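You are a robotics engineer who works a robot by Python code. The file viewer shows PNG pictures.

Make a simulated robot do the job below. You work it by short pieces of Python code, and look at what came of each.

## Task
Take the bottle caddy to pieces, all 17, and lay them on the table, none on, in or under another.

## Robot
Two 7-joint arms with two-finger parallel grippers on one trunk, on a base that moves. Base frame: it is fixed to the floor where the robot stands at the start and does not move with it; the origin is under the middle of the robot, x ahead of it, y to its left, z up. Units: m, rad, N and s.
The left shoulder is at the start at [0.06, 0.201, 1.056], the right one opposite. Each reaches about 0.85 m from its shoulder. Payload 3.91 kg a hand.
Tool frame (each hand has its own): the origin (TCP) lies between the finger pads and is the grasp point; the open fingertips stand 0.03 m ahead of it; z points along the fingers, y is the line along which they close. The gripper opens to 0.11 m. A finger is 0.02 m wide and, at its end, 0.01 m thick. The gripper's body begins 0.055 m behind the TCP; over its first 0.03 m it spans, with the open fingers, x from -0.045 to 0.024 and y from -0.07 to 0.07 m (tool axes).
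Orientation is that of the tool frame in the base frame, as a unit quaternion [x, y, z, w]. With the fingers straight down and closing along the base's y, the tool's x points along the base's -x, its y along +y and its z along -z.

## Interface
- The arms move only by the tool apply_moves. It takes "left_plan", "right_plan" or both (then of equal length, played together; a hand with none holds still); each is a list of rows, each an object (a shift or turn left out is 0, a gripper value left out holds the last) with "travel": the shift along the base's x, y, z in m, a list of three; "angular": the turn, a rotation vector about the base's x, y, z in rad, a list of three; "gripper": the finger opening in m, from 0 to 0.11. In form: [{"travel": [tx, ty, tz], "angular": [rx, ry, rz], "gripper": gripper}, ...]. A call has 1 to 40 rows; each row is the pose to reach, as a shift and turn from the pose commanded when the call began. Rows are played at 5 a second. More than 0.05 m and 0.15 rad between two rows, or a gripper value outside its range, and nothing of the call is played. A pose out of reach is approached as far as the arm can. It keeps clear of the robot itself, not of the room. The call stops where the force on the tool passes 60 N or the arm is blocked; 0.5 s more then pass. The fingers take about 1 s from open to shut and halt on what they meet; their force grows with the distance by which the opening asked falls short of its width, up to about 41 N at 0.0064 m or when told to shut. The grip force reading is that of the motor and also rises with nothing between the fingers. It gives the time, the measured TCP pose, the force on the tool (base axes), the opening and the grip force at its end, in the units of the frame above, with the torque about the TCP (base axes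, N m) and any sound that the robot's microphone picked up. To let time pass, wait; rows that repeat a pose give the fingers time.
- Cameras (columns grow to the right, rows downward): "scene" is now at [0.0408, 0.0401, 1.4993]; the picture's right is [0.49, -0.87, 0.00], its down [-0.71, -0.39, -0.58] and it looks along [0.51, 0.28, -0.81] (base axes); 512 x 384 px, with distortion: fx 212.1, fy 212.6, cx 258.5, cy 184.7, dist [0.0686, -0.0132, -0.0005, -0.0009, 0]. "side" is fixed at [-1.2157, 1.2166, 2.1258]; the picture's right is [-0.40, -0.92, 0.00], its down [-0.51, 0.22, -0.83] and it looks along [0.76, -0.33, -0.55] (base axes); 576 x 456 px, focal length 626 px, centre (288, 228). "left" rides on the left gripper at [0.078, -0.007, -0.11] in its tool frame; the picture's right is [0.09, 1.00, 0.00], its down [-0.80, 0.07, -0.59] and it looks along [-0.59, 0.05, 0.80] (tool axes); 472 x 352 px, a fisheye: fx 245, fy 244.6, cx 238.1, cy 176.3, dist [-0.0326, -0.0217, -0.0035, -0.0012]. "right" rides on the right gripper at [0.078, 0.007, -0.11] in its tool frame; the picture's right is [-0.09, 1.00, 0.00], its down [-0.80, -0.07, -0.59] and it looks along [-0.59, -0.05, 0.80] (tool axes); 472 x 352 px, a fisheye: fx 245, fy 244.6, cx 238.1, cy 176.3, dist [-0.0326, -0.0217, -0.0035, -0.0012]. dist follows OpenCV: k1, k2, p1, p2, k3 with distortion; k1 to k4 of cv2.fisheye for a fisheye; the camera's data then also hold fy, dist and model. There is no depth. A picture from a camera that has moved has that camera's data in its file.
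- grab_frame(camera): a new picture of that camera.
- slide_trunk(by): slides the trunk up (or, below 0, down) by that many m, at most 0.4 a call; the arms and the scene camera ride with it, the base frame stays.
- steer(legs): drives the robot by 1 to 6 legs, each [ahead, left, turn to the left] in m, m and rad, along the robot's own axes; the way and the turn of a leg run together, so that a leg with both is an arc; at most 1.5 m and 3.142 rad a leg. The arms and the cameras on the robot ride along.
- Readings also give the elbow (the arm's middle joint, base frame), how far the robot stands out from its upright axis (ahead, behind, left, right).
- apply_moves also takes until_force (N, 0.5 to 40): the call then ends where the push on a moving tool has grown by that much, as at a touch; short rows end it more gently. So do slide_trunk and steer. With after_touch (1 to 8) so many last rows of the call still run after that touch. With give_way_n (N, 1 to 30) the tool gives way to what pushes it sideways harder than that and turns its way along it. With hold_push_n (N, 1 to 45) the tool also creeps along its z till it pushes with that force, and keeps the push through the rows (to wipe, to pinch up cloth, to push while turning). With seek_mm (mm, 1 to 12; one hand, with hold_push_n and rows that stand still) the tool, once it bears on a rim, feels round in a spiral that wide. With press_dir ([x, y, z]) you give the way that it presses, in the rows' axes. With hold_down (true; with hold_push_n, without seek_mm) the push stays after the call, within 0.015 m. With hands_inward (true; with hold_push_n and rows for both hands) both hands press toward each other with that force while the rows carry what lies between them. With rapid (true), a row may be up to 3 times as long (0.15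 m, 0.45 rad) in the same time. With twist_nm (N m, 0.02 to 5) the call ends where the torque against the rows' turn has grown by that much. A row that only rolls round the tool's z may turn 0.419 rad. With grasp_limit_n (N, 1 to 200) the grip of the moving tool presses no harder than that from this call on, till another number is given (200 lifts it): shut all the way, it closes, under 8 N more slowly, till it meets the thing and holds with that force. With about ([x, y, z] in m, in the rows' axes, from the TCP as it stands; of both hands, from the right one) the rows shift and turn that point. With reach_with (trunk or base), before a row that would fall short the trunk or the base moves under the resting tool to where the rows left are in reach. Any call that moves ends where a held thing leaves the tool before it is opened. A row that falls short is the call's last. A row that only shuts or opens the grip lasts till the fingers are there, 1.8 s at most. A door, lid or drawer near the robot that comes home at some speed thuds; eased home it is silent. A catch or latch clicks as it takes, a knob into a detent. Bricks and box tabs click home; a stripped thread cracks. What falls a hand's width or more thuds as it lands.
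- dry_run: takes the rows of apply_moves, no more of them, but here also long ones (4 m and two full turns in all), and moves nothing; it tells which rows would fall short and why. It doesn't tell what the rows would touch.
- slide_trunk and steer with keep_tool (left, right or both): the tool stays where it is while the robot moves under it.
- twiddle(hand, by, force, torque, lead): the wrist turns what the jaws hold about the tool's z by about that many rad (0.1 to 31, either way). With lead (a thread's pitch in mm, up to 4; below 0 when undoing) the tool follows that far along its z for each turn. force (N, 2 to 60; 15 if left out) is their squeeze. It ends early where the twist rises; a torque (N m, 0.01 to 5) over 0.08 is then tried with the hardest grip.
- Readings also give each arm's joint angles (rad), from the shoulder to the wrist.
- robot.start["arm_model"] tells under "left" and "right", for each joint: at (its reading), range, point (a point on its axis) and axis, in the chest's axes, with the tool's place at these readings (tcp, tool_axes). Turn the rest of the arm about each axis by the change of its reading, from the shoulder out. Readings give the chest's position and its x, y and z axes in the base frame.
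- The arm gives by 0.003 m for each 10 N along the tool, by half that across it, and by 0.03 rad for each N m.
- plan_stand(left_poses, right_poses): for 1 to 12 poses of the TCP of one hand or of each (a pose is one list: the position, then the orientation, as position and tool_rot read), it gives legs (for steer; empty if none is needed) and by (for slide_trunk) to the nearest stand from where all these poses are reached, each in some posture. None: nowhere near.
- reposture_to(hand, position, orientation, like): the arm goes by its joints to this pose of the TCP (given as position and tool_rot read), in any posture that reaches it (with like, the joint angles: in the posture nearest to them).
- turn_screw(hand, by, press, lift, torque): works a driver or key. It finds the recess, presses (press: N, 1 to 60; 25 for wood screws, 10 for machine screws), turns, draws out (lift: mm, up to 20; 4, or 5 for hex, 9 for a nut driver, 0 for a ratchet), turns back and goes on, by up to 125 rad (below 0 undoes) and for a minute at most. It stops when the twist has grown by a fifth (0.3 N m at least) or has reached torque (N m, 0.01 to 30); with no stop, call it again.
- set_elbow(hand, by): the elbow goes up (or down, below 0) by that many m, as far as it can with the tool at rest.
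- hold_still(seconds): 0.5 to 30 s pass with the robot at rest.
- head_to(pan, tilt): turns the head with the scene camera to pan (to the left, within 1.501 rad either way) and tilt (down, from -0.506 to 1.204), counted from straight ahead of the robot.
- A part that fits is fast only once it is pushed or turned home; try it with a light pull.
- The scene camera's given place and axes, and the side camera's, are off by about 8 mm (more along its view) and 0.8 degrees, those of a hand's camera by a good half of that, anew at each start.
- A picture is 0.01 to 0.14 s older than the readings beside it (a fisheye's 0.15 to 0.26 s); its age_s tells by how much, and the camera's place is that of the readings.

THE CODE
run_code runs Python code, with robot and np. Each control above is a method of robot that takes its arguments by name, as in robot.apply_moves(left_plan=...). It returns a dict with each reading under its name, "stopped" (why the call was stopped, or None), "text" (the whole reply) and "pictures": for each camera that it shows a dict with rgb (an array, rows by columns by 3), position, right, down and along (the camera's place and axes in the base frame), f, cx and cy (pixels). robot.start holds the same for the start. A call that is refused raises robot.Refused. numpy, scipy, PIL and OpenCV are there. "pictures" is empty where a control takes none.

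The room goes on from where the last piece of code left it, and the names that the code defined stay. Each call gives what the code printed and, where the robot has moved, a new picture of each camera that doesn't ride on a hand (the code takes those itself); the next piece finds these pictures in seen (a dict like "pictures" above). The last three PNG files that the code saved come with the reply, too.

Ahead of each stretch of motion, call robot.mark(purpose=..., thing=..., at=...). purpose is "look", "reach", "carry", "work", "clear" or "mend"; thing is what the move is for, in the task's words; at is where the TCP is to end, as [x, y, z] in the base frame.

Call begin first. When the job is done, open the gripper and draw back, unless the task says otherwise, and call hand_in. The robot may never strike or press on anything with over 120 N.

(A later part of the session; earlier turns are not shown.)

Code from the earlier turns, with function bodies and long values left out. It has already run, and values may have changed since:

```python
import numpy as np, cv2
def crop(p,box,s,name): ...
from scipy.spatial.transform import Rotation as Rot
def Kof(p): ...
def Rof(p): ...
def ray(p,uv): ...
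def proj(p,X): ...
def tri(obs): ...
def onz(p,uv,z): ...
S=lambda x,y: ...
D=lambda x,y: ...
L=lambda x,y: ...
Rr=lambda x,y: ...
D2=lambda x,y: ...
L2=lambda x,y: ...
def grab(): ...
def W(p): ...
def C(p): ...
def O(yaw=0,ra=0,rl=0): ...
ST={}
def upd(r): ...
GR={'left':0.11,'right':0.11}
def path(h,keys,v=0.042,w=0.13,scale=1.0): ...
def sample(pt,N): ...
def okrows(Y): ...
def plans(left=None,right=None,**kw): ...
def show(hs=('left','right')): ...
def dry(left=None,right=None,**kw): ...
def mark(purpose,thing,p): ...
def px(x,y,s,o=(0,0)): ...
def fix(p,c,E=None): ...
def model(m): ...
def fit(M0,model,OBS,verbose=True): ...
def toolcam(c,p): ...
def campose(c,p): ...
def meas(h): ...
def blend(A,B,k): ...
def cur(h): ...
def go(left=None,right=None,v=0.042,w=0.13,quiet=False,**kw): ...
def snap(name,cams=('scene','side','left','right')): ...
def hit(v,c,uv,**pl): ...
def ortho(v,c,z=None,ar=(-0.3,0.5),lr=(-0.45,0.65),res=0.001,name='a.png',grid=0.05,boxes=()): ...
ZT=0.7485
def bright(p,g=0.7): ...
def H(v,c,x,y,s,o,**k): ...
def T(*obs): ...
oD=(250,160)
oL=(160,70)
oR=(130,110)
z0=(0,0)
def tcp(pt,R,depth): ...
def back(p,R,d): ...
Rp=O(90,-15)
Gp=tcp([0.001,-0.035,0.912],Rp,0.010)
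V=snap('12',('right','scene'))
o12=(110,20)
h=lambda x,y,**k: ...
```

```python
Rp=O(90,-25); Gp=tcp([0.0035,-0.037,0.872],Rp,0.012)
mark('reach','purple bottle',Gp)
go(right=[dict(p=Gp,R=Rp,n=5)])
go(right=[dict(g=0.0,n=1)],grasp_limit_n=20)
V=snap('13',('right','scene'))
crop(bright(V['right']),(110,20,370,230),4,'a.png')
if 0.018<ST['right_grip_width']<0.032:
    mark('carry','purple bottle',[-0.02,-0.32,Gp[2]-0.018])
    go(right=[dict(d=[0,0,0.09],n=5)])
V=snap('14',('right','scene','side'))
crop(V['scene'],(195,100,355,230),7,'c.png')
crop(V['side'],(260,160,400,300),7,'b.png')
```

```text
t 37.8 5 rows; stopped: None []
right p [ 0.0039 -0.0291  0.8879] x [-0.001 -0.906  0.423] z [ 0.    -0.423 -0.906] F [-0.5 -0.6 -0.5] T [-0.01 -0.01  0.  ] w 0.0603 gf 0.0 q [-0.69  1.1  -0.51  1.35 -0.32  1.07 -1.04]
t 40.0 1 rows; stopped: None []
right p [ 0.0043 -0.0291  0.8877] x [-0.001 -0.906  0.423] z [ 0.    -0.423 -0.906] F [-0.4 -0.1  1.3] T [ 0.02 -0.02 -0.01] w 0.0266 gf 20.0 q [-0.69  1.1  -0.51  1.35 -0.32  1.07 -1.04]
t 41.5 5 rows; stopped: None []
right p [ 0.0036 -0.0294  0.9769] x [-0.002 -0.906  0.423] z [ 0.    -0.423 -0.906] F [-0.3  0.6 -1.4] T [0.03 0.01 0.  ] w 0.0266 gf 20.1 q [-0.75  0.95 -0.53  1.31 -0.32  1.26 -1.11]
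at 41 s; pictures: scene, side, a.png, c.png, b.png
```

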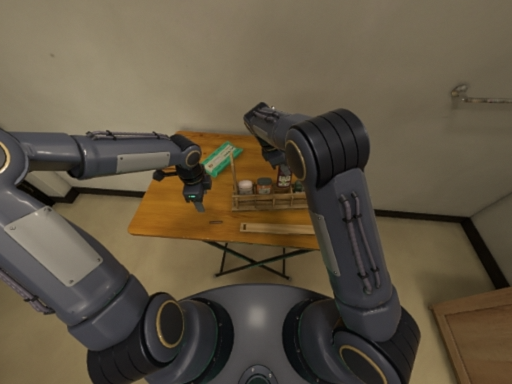

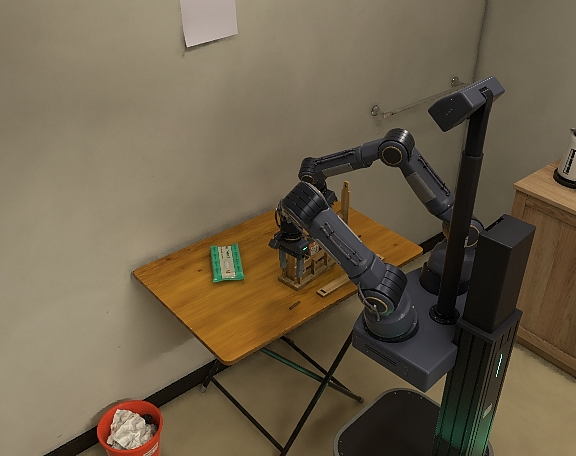

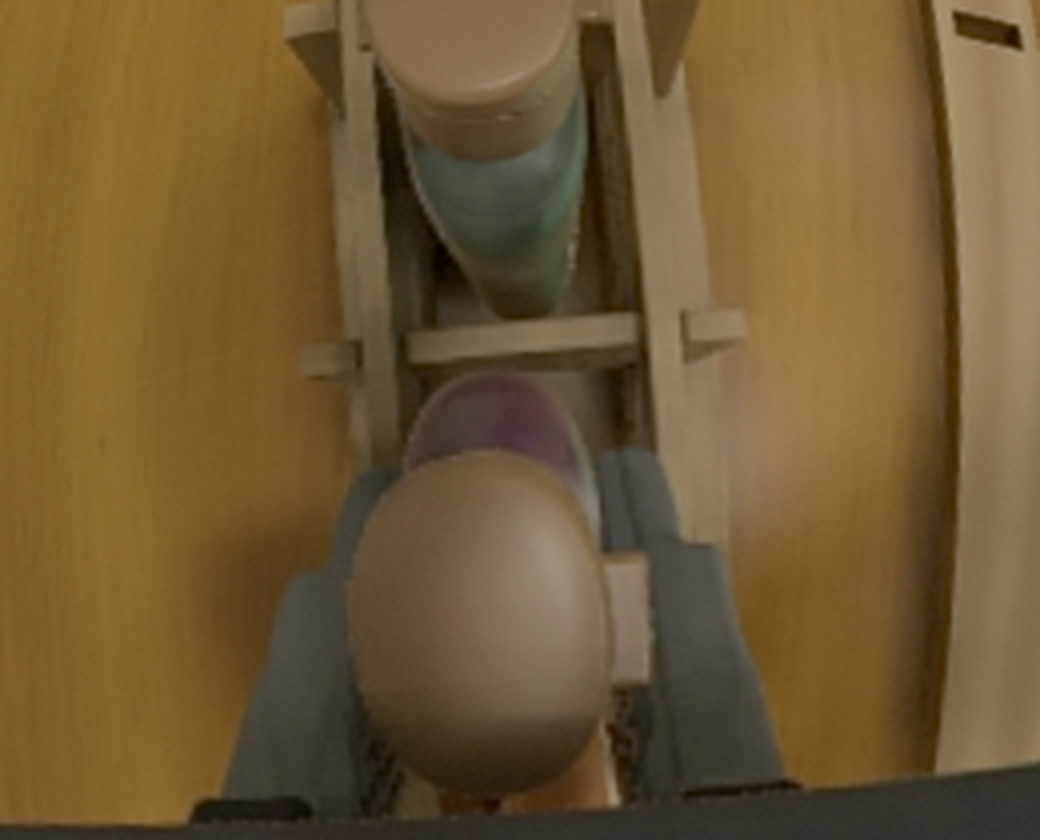

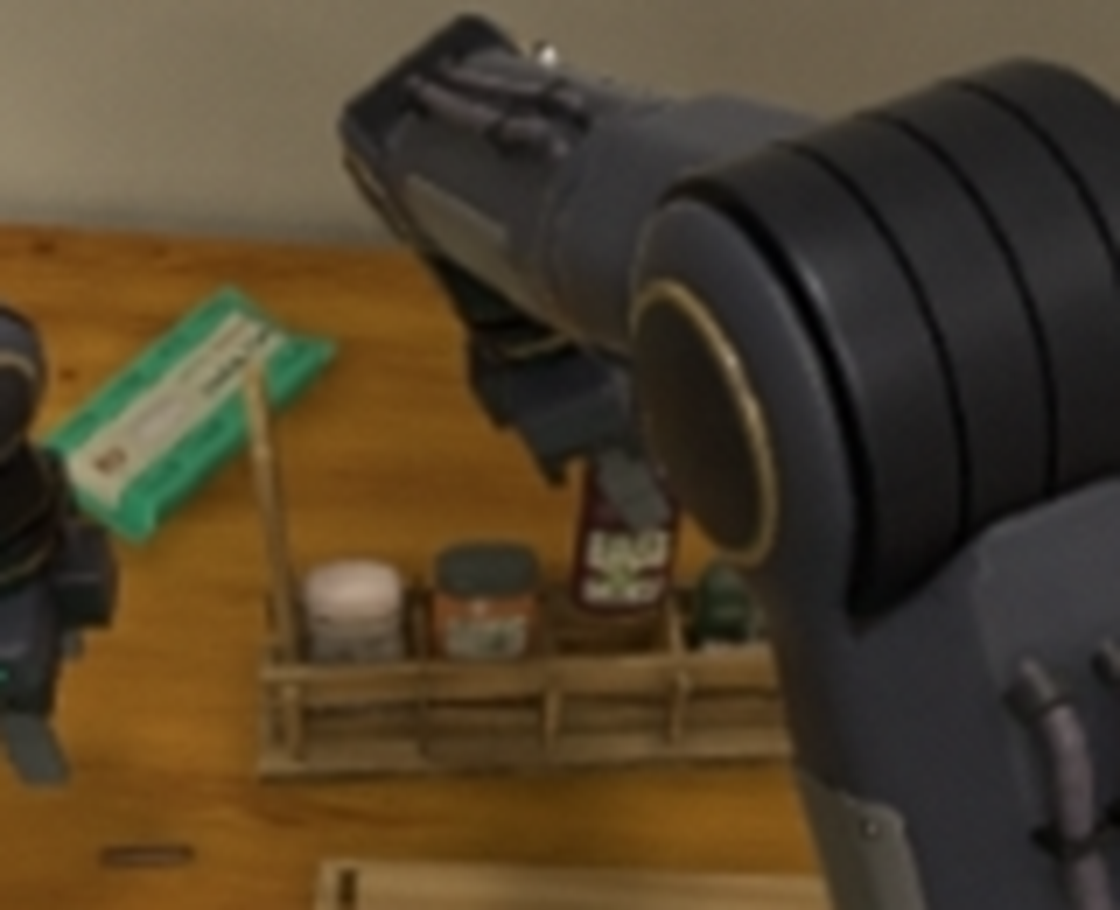

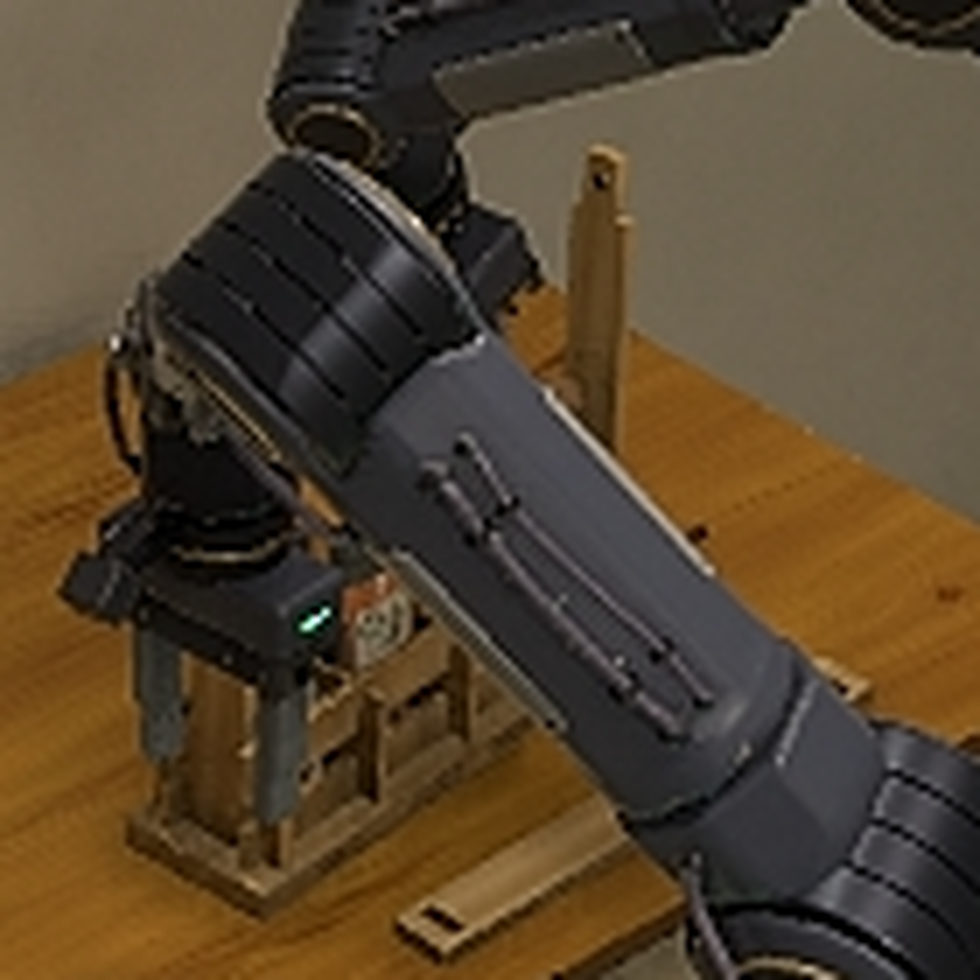

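```python
def boxpts(lo,hi,s=0.01):
    g=[np.linspace(a,b,max(2,int(np.ceil((b-a)/s))+1)) for a,b in zip(lo,hi)]
    X=np.stack(np.meshgrid(*g,indexing='ij'),-1).reshape(-1,3)
    k=np.any((np.abs(X-np.array(lo))<1e-9)|(np.abs(X-np.array(hi))<1e-9),1); return X[k]
BODY=np.r_[boxpts([-0.045,-0.07,-0.085],[0.024,0.07,-0.055]),boxpts([-0.048,-0.07,-0.125],[0.03,0.07,-0.085])]
CAMB=np.r_[boxpts([0.06,-0.028,-0.137],[0.102,0.028,-0.095]),boxpts([0.03,-0.015,-0.155],[0.09,0.015,-0.125])]
def fing(g): 
    return np.concatenate([np.r_[boxpts([-0.01,g/2,0.008],[0.01,g/2+0.01,0.03],0.005),boxpts([-0.011,g/2,-0.055],[0.011,g/2+0.016,0.008])]*[1,s,1] for s in(1,-1)])
OB={'table':([-0.24,-0.43,0.7],[0.47,0.56,ZT]),'base':([-0.046,-0.167,ZT],[0.05,0.167,0.7667]),
 'postL':([-0.018,0.138,0.76],[0.02,0.148,1.038]),'postR':([-0.016,-0.151,0.76],[0.022,-0.14,1.038]),
 'fence':([-0.042,-0.161,0.76],[0.047,0.161,0.836]),
 'orange':([-0.012,0.007,0.76],[0.017,0.063,0.895]),'white':([-0.018,0.078,0.76],[0.015,0.133,0.886]),'green':([-0.012,-0.136,0.76],[0.017,-0.083,0.909]),
 'wipes':([0.13,0.12,ZT],[0.38,0.34,0.775])}
HELD={'left':None,'right':None}
def hold(h,lo,hi):
    p,R=cur(h); HELD[h]=R.inv().apply(boxpts(lo,hi)-p)
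def shoulder(h):
    A=np.array(ST['chest axes']); return C(np.array(ST['chest position'])+A.T@np.array(robot.start['arm_model'][h]['point'][1]))
def elbow(h,wr):
    s=shoulder(h); e0=C(ST[h+'_elbow']); d=wr-s; D=np.linalg.norm(d); u=d/D
    x=min((0.338**2-0.312**2+D*D)/(2*D),0.338); rr=np.sqrt(0.338**2-x*x)
    p0,R0=cur(h); u0=back(p0,R0,0.205)-s; u0/=np.linalg.norm(u0); n=e0-s-u0*((e0-s)@u0); n-=u*(n@u)
    return s+u*x+rr*n/np.linalg.norm(n),D
def dbox(X,b):
    lo,hi=np.array(b[0]),np.array(b[1]); d=np.maximum(lo-X,X-hi)
    return np.linalg.norm(np.maximum(d,0),axis=1)+np.minimum(d.max(1),0)
def check(h,keys,skip=(),thr=0.03,**kw):
    pt=path(h,keys,**kw); Y=sample(pt,int(pt[0][-1]*3)+1); p0,R0=cur(h); best={}; Dm=0
    for i,y in enumerate(Y):
        p=p0+y[:3]; R=Rot.from_rotvec(y[3:6])*R0; wr=back(p,R,0.205); el,D=elbow(h,wr); Dm=max(Dm,D)
        parts={'body':(R.apply(BODY)+p,0),'cam':(R.apply(CAMB)+p,0),'fing':(R.apply(fing(y[6]))+p,0),
          'neck':(np.array([back(p,R,d) for d in(0.14,0.16,0.18)]),0.048),'wrist':(wr[None],0.065),'fore':(np.linspace(wr,el,15),0.055)}
        if HELD[h] is not None: parts['held']=(R.apply(HELD[h])+p,0)
        for n,(X,r) in parts.items():
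            for o,b in OB.items():
                if o in skip: continue
                d=dbox(X,b).min()-r
                if d<best.get((n,o),(9,))[0]: best[n,o]=(d,i/(len(Y)-1))
    print(h,'rows~%d'%pt[0][-1],'maxD %.3f'%Dm,{f'{a}-{b}':(round(float(d),3),round(t,2)) for (a,b),(d,t) in sorted(best.items(),key=lambda x:x[1]) if d<thr})
hold('right',[-0.01,-0.065,0.856],[0.018,-0.009,1.011])
Rq=O(115)*O(90).inv()*Rp
zp=Gp[2]-0.018
K=[dict(p=[-0.085,-0.055,0.985]),dict(p=[-0.12,-0.15,0.975]),dict(p=[-0.09,-0.27,0.95]),dict(p=[-0.024,-0.313,0.91],R=Rq),dict(p=[-0.023,-0.313,zp+0.012],n=2)]
check('right',K); dry(right=K)
```

```text
right rows~16 maxD 0.519 {'held-green': (0.012, 0.08), 'held-table': (0.013, 1.0), 'body-postR': (0.016, 0.55), 'held-orange': (0.016, 0.0), 'held-fence': (0.02, 0.0)}
17 rows; every row is in reach
at 41 s; pictures: scene, side
```

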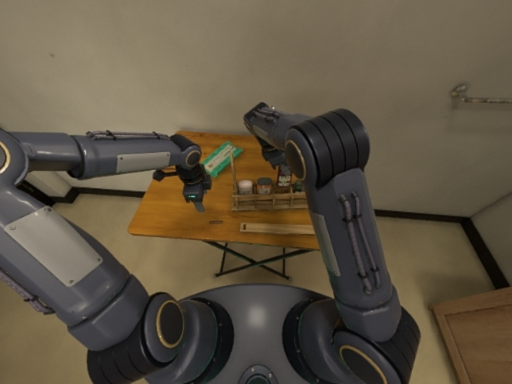

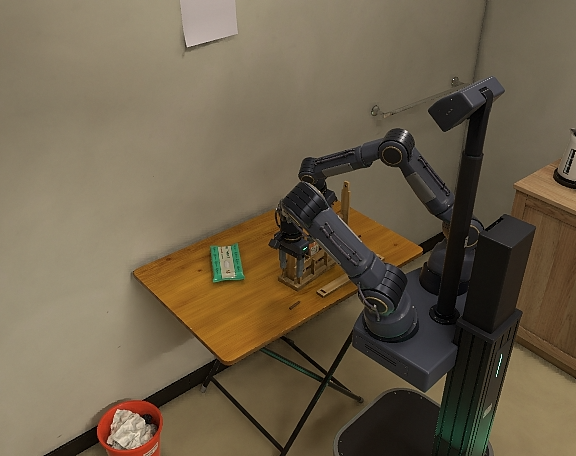

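```python
K=[dict(p=[-0.09,-0.05,0.985]),dict(p=[-0.13,-0.16,0.975]),dict(p=[-0.10,-0.285,0.95]),dict(p=[-0.026,-0.313,0.91],R=Rq),dict(p=[-0.025,-0.313,zp+0.011],n=2)]
check('right',K)
go(right=K)
go(right=[dict(p=[-0.025,-0.313,zp-0.008],n=3)],until_force=2.5)
V=snap('15',('right','scene','side'))
crop(bright(V['right']),(110,20,370,230),4,'a.png')
crop(V['side'],(310,160,440,290),7,'b.png')
```

```text
right rows~17 maxD 0.519 {'held-table': (0.012, 1.0), 'held-green': (0.014, 0.08), 'held-orange': (0.016, 0.0), 'held-fence': (0.02, 0.0)}
t 45.5 18 rows; stopped: None []
right p [-0.0248 -0.3134  0.8816] x [ 0.383 -0.822  0.422] z [ 0.178 -0.383 -0.907] F [ 0.4 -1.1 -2. ] T [ 0.03 -0.    0.01] w 0.0266 gf 20.4 q [-0.2   0.73 -0.58  1.72 -0.65  0.49 -1.73]
t 47.0 3 rows; stopped: stopped in row 3 (right hand): the force on the tool changed by as much as was asked; the commanded pose now lies on the row's line, as far along as the tool got ["stopped in row 3 (right hand): the force on the tool changed by as much as was asked; the commanded pose now lies on the row's line, as far along as the tool got"]
right p [-0.0248 -0.3132  0.8689] x [ 0.382 -0.823  0.421] z [ 0.178 -0.382 -0.907] F [ 1.2  0.  -0.2] T [-0.02 -0.04 -0.01] w 0.0266 gf 20.4 q [-0.2   0.76 -0.58  1.72 -0.66  0.46 -1.71]
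at 47 s; pictures: scene, side, a.png, b.png
```

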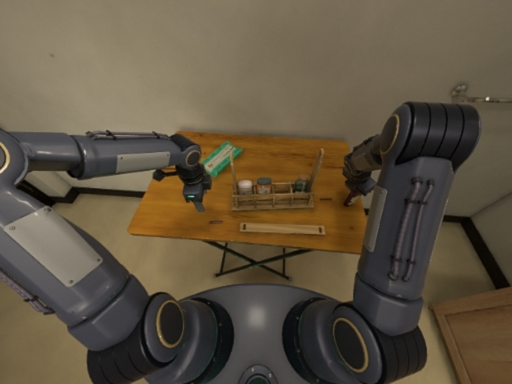

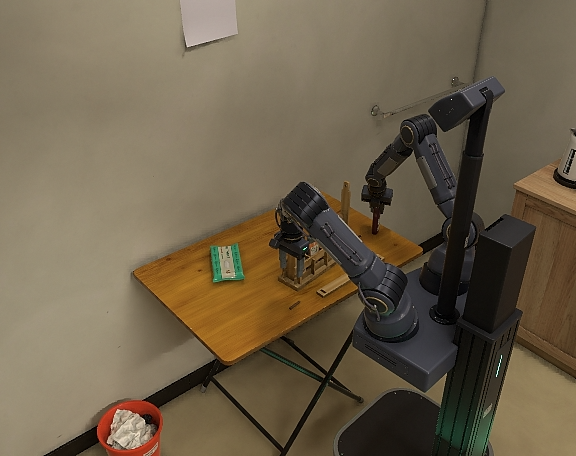

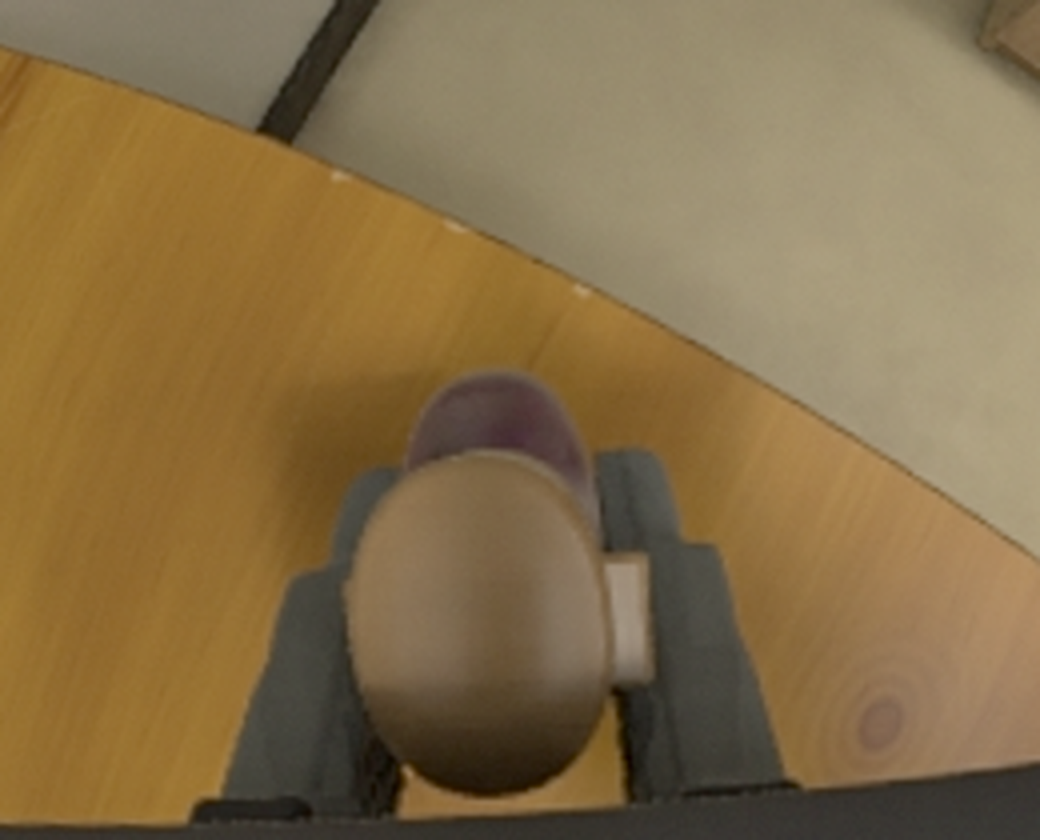

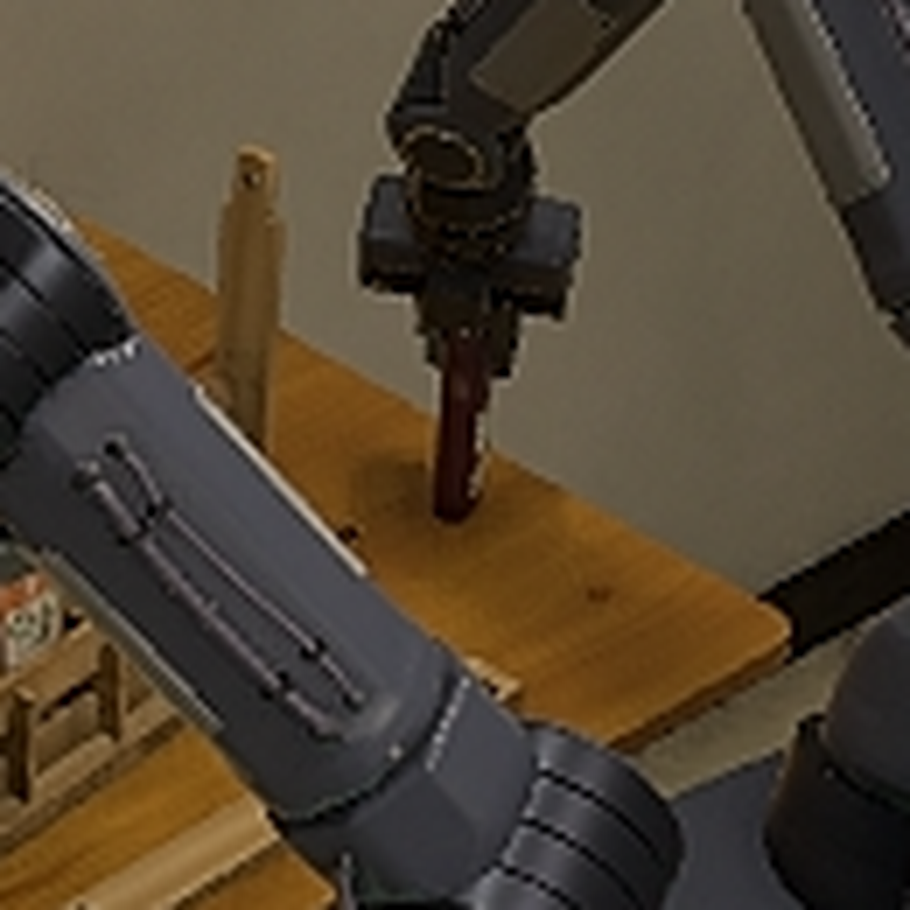

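```python
mark('clear','purple bottle',[-0.06,-0.29,0.99])
GR['right']=0.027; HELD['right']=None
go(right=[dict(g=0.06,n=3)],quiet=True)
OB['purple']=([-0.045,-0.35,ZT],[0.002,-0.29,0.905])
Ro=O(-90,25); Go=tcp([0.001,0.032,0.860],Ro,0.012)
KL=[dict(p=[-0.125,0.215,0.975]),dict(p=[-0.125,0.10,0.985]),dict(p=[-0.05,0.02,0.965]),dict(p=back(Go,Ro,0.062),R=Ro,g=0.055)]
p,R=cur('right')
KR=[dict(p=back(p,R,0.04)+[0,0,0.04],n=4),dict(p=[-0.07,-0.30,1.0],n=4),dict(n=6)]
check('left',KL); check('right',KR); dry(KL,KR)
V=snap('16',('right',))
crop(bright(V['right']),(110,20,370,230),4,'a.png')
```

```text
t 49.0 3 rows; stopped: None []
left rows~13 maxD 0.589 {'fing-orange': (0.013, 0.93), 'cam-postL': (0.028, 0.67)}
right rows~14 maxD 0.426 {'fing-purple': (-0.003, 0.0), 'body-purple': (0.011, 0.0)}
14 rows; every row is in reach
at 49 s; pictures: scene, side, a.png
```

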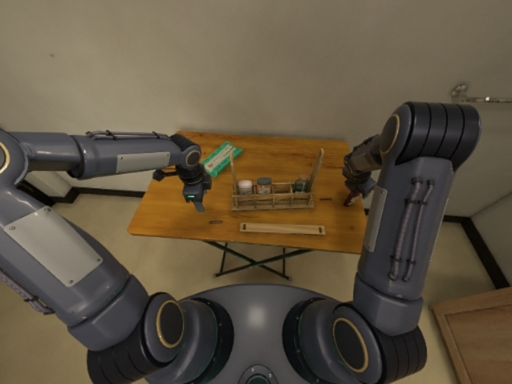

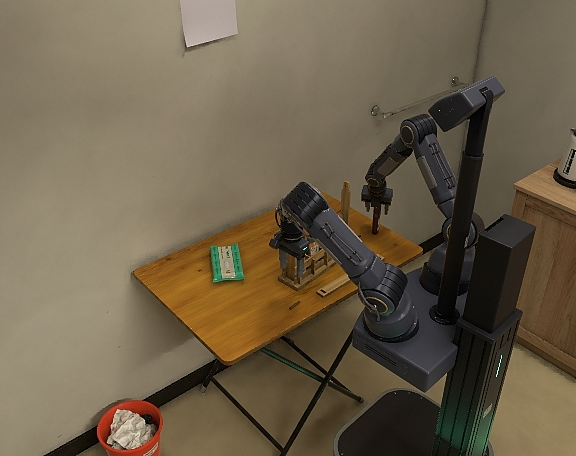

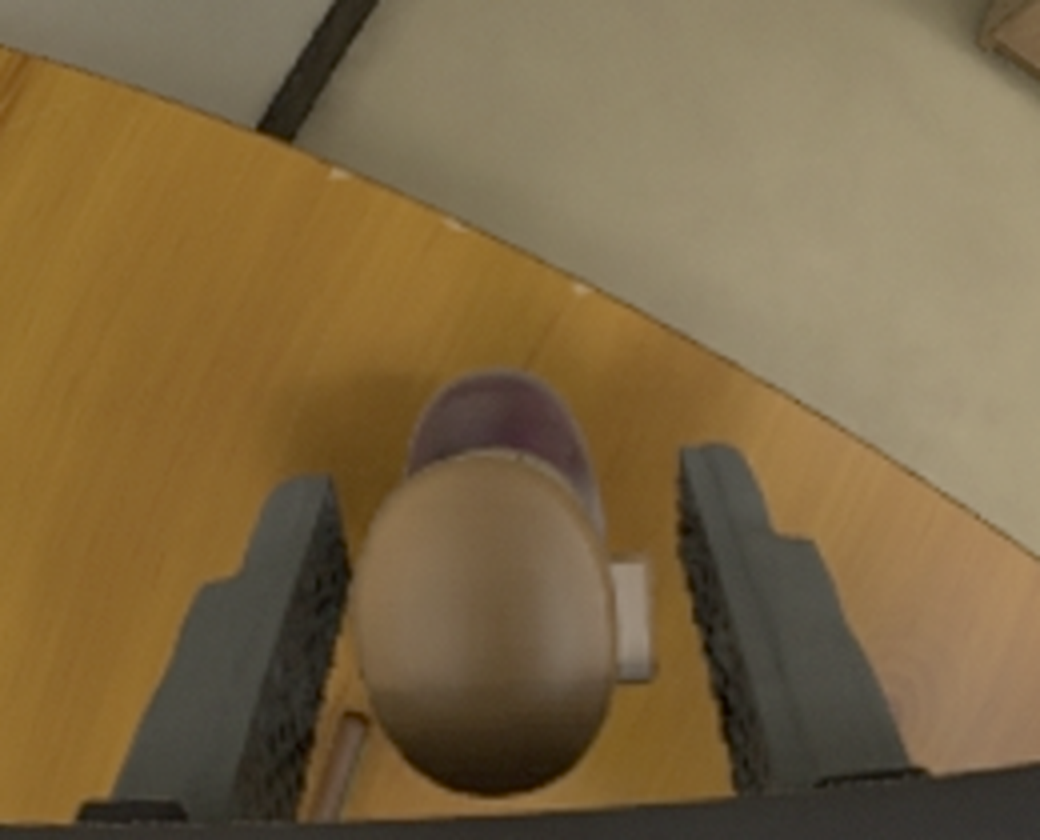

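```python
KL=[dict(p=[-0.125,0.215,0.975]),dict(p=[-0.125,0.10,0.985]),dict(p=[-0.055,0.02,0.975]),dict(p=back(Go,Ro,0.066),R=Ro,g=0.055)]
KR=[dict(p=back(p,R,0.025)+[0,0,0.06],n=4),dict(p=[-0.075,-0.315,0.985],n=4),dict(n=6)]
mark('reach','orange bottle',Go)
go(KL,KR)
V=snap('17')
crop(bright(V['left']),(110,0,370,230),4,'a.png')
crop(V['scene'],(195,100,385,240),6,'c.png')
```

```text
t 52.7 14 rows; stopped: None []
left p [ 0.0013 -0.0039  0.9355] x [0.    0.906 0.423] z [-0.     0.423 -0.906] F [-0.3  0.3 -0.2] T [-0.04 -0.05  0.01] w 0.0555 gf 0.0 q [-0.5   1.28  0.35  0.86 -0.88  1.67 -0.61]
right p [-0.0749 -0.3149  0.985 ] x [ 0.383 -0.823  0.42 ] z [ 0.176 -0.381 -0.908] F [ 0.2  0.  -0.3] T [-0.03  0.01  0.  ] w 0.0597 gf 0.0 q [-0.33  0.39 -0.59  1.84 -0.72  0.73 -1.78]
at 53 s; pictures: scene, side, a.png, c.png
```

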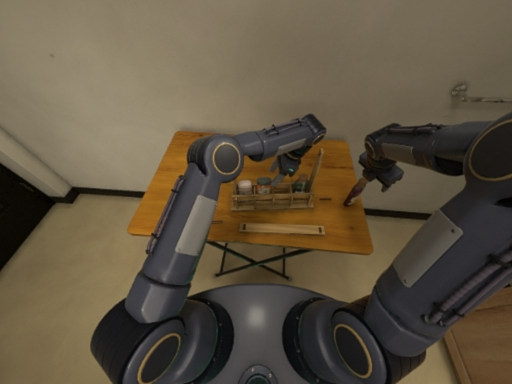

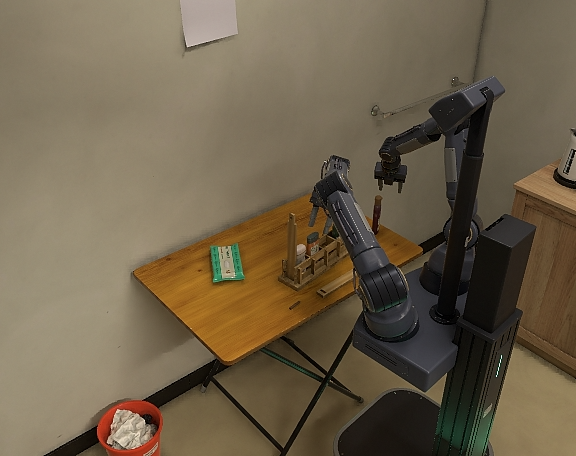

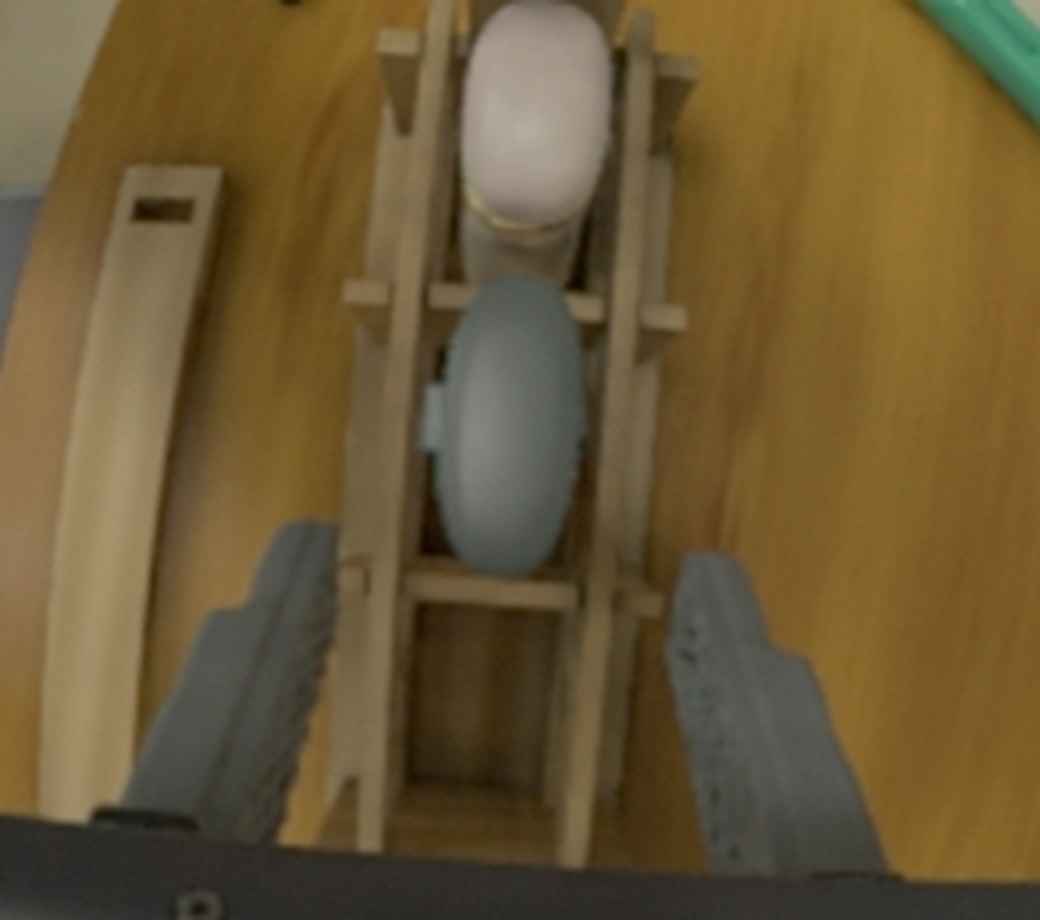

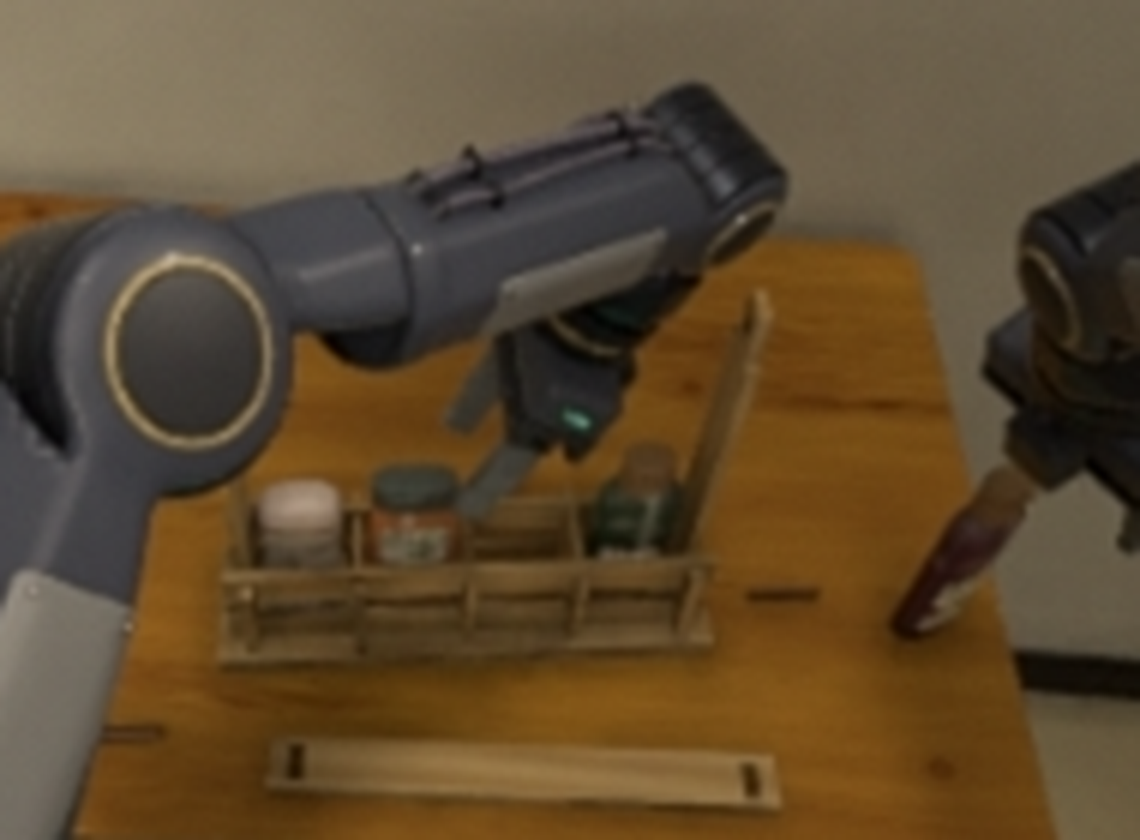

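```python
o17=(110,0)
h=lambda x,y,**k:H('17','left',x,y,4,o17,**k)
print('orange',[h(*q,z=0.892) for q in[(440,420),(585,430),(422,418),(522,277),(500,575)]])
print('white',[h(*q,z=0.876) for q in[(463,110),(610,115),(540,2),(528,222)]])
print('div L',[h(*q,z=0.829) for q in[(345,283),(344,303),(686,310),(686,331)]])
print('div M',[h(*q,z=0.829) for q in[(410,572),(408,597),(662,595),(660,615)]])
print('post',[h(*q,z=0.829) for q in[(379,33),(378,52),(697,62),(697,82)]])
print('slat near',[h(*q,z=0.835) for q in[(428,20),(452,20),(388,400),(415,400),(358,840),(383,840)]])
print('slat far',[h(*q,z=0.835) for q in[(628,30),(653,30),(605,400),(632,400),(560,850),(585,850)]])
K=[dict(p=Go,n=4)]
check('left',K,thr=0.05); print(C(ST['left_elbow']))
```

```text
orange [array([-0.0126,  0.0376,  0.892 ]), array([0.0135, 0.038 , 0.892 ]), array([-0.0159,  0.0377,  0.892 ]), array([-2.00e-04,  6.56e-02,  8.92e-01]), array([5.00e-04, 1.03e-02, 8.92e-01])]
white [array([-0.0151,  0.1064,  0.876 ]), array([0.015 , 0.1084, 0.876 ]), array([-0.0017,  0.1366,  0.876 ]), array([2.00e-04, 8.15e-02, 8.76e-01])]
div L [array([-0.0425,  0.0763,  0.829 ]), array([-0.0422,  0.071 ,  0.829 ]), array([0.0421, 0.0768, 0.829 ]), array([0.0425, 0.0713, 0.829 ])]
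div M [array([-0.0202,  0.0046,  0.829 ]), array([-0.0203, -0.0016,  0.829 ]), array([0.0423, 0.0041, 0.829 ]), array([ 0.0423, -0.0009,  0.829 ])]
post [array([-0.0426,  0.1506,  0.829 ]), array([-0.042 ,  0.1441,  0.829 ]), array([0.0415, 0.1503, 0.829 ]), array([0.0417, 0.1437, 0.829 ])]
slat near [array([-0.0295,  0.1521,  0.835 ]), array([-0.0233,  0.1524,  0.835 ]), array([-0.0284,  0.0462,  0.835 ]), array([-0.0219,  0.0466,  0.835 ]), array([-0.0289, -0.0635,  0.835 ]), array([-0.0225, -0.0629,  0.835 ])]
slat far [array([0.022 , 0.1544, 0.835 ]), array([0.0285, 0.1556, 0.835 ]), array([0.023 , 0.0505, 0.835 ]), array([0.0295, 0.0512, 0.835 ]), array([ 0.0226, -0.0621,  0.835 ]), array([ 0.0289, -0.0617,  0.835 ])]
left rows~4 maxD 0.590 {'fing-fence': (0.009, 1.0), 'fing-orange': (0.011, 1.0), 'wrist-postR': (0.016, 0.69), 'fore-postR': (0.026, 0.69), 'body-orange': (0.031, 1.0), 'neck-postR': (0.032, 0.23), 'fing-white': (0.033, 1.0), 'body-green': (0.037, 1.0), 'body-postR': (0.04, 0.0)}
[-0.17641968  0.1572038   1.2001    ]
at 53 s; pictures: none, as the robot has not moved
```

```python
Go=tcp([0.0003,0.0335,0.860],Ro,0.012)
mark('reach','orange bottle',Go)
go([dict(p=Go,R=Ro,n=4)])
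go([dict(g=0.0,n=1)],grasp_limit_n=20)
V=snap('18',('left',))
crop(bright(V['left']),(110,20,370,230),4,'a.png')
hold('left',[-0.013,0.01,0.7667],[0.014,0.066,0.894]); del OB['orange']
zo=Go[2]-0.0185
Rq=O(-115)*O(-90).inv()*Ro
K=[dict(d=[0,0,0.088],n=4),dict(p=[-0.09,0.04,0.975]),dict(p=[-0.13,0.15,0.97]),dict(p=[-0.09,0.30,0.95]),dict(p=[0.135,0.468,0.90],R=Rq),dict(p=[0.137,0.469,zo+0.011],n=2)]
check('left',K); dry(K)
```

```text
t 54.1 4 rows; stopped: None []
left p [6.000e-04 2.530e-02 8.761e-01] x [0.    0.906 0.423] z [-0.     0.423 -0.906] F [-0.2 -0.5 -1.2] T [ 0.02  0.   -0.02] w 0.0555 gf 0.1 q [-0.42  1.3   0.34  1.   -0.92  1.53 -0.55]
t 56.8 1 rows; stopped: None []
left p [8.000e-04 2.490e-02 8.762e-01] x [0.001 0.906 0.424] z [-0.     0.424 -0.906] F [ 0.1 -0.5  0.3] T [-0.04 -0.01 -0.02] w 0.0241 gf 19.5 q [-0.43  1.3   0.33  1.   -0.93  1.53 -0.55]
left rows~26 maxD 0.576 {'held-fence': (-0.038, 0.01), 'held-base': (0.0, 0.0), 'held-white': (0.008, 0.2), 'fing-fence': (0.009, 0.0), 'held-table': (0.011, 1.0), 'wrist-postR': (0.016, 0.0), 'body-postL': (0.025, 0.52), 'fore-postR': (0.026, 0.0)}
27 rows; every row is in reach
at 57 s; pictures: scene, side, a.png
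```

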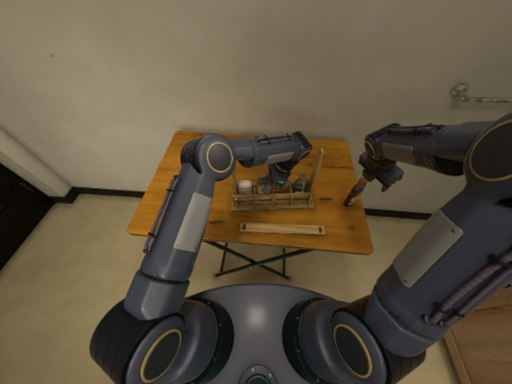

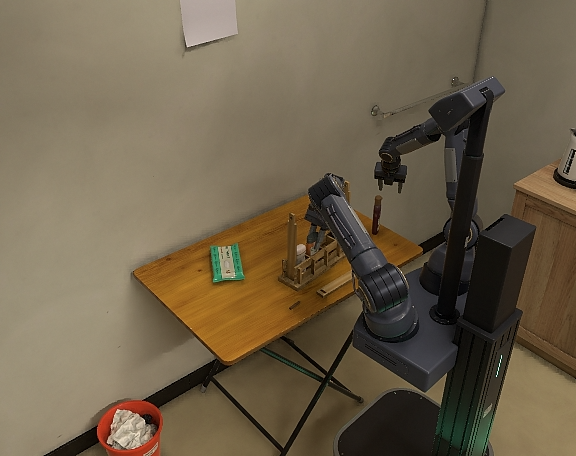

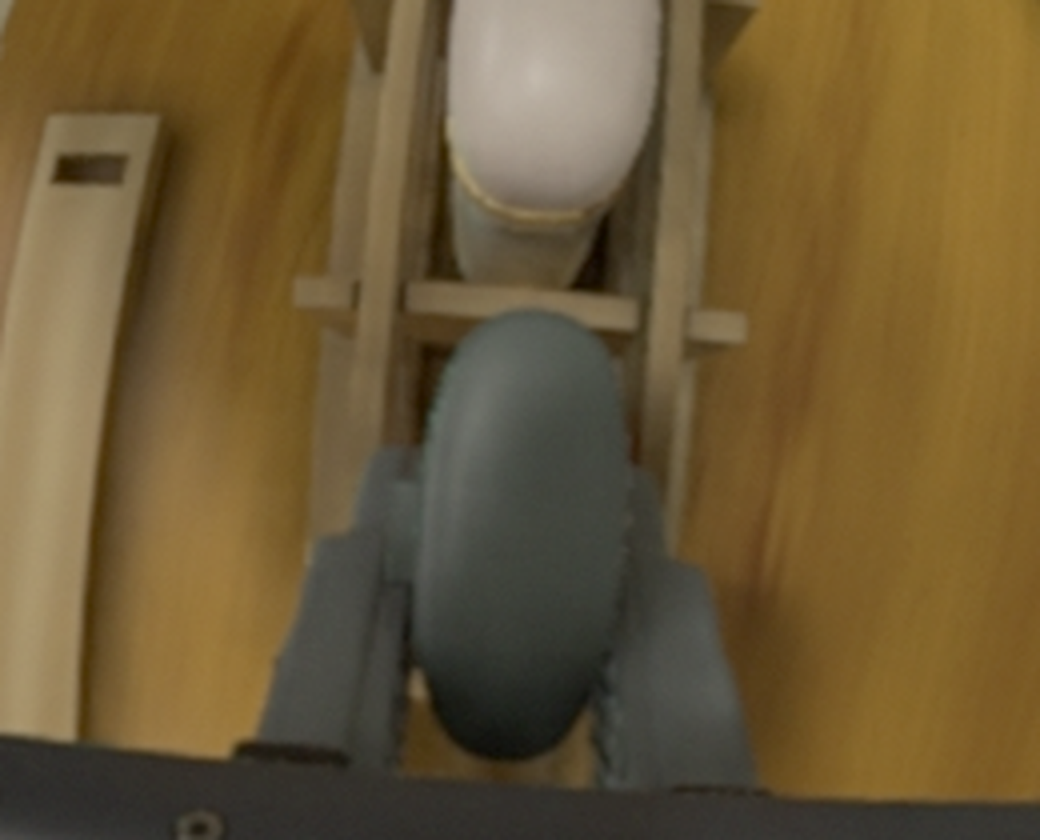

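```python
KL=[dict(d=[0,0,0.088],n=4),dict(p=[-0.095,0.032,0.975]),dict(p=[-0.135,0.15,0.97]),dict(p=[-0.095,0.305,0.95]),dict(p=[0.135,0.468,0.90],R=Rq),dict(p=[0.137,0.469,zo+0.011],n=2)]
Rg=O(90,-40); Gg=tcp([0.0035,-0.109,0.862],Rg,0.012)
KR=[dict(n=12),dict(p=[-0.135,-0.21,0.985],n=5),dict(p=[-0.11,-0.07,0.985],n=5),dict(p=back(Gg,Rg,0.07)+[0,0,0.015],R=Rg,g=0.055,n=5)]
check('left',KL); check('right',KR); check('right',KR+[dict(p=Gg,n=4)]); dry(KL,KR)
```

```text
left rows~27 maxD 0.576 {'held-fence': (-0.038, 0.01), 'held-base': (0.0, 0.0), 'fing-fence': (0.009, 0.0), 'held-white': (0.011, 0.19), 'held-table': (0.011, 1.0), 'wrist-postR': (0.016, 0.0), 'fore-postR': (0.026, 0.0)}
right rows~27 maxD 0.519 {'fing-green': (0.021, 1.0), 'wrist-postL': (0.021, 1.0)}
right rows~31 maxD 0.519 {'fing-fence': (0.01, 1.0), 'fing-green': (0.012, 0.91), 'wrist-postL': (0.015, 0.9), 'fing-postR': (0.018, 1.0), 'body-green': (0.021, 1.0), 'fore-postL': (0.025, 0.9), 'cam-postR': (0.025, 1.0)}
28 rows; every row is in reach
at 57 s; pictures: scene, side
```

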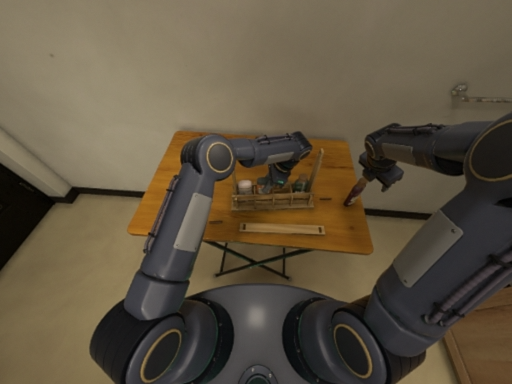

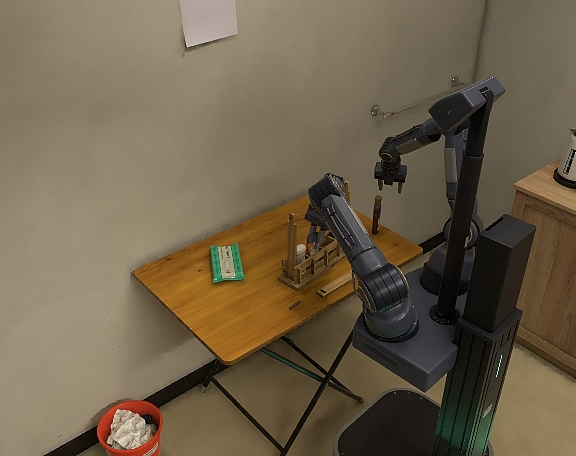

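```python
KR=[dict(n=12),dict(p=[-0.135,-0.21,0.985],n=5),dict(p=[-0.11,-0.075,0.985],n=5),dict(p=back(Gg,Rg,0.04)+[0,0,0.04],R=Rg,g=0.055,n=5)]
check('right',KR+[dict(p=Gg,n=4)])
mark('carry','orange bottle',[0.137,0.469,zo])
go(KL,KR)
go([dict(p=[0.137,0.469,zo-0.008],n=3)],until_force=2.5)
V=snap('19')
crop(bright(V['left']),(110,20,370,230),4,'a.png')
crop(bright(V['right']),(110,0,370,230),4,'b.png')
crop(V['side'],(140,160,400,340),4,'c.png')
```

```text
right rows~31 maxD 0.512 {'fing-fence': (0.01, 1.0), 'fing-green': (0.012, 0.89), 'fing-postR': (0.018, 1.0), 'body-green': (0.021, 1.0), 'cam-postR': (0.025, 1.0), 'wrist-postL': (0.029, 0.93)}
t 64.0 28 rows; stopped: None []
left p [0.1368 0.4684 0.8692] x [0.384 0.822 0.421] z [ 0.179  0.381 -0.907] F [ 0.2  0.1 -1.2] T [0.   0.03 0.02] w 0.0241 gf 20.5 q [ 0.35  1.    0.26  1.04 -1.12  1.03 -1.66]
right p [ 0.0034 -0.0714  0.9462] x [-0.001 -0.765  0.644] z [ 0.002 -0.644 -0.765] F [ 0.8 -0.  -0.1] T [ 0.02 -0.02  0.02] w 0.0554 gf 0.1 q [-0.72  1.05 -0.52  1.35 -0.56  1.27 -0.97]
t 65.4 3 rows; stopped: stopped in row 3 (left hand): the force on the tool changed by as much as was asked; the commanded pose now lies on the row's line, as far along as the tool got ["stopped in row 3 (left hand): the force on the tool changed by as much as was asked; the commanded pose now lies on the row's line, as far along as the tool got"]
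left p [0.1364 0.4711 0.8567] x [0.385 0.822 0.419] z [ 0.181  0.378 -0.908] F [ 0.2  0.4 -1.7] T [-0.01  0.    0.  ] w 0.0241 gf 19.7 q [ 0.35  1.02  0.26  1.04 -1.12  1.01 -1.65]
at 65 s; pictures: scene, side, a.png, b.png, c.png
```

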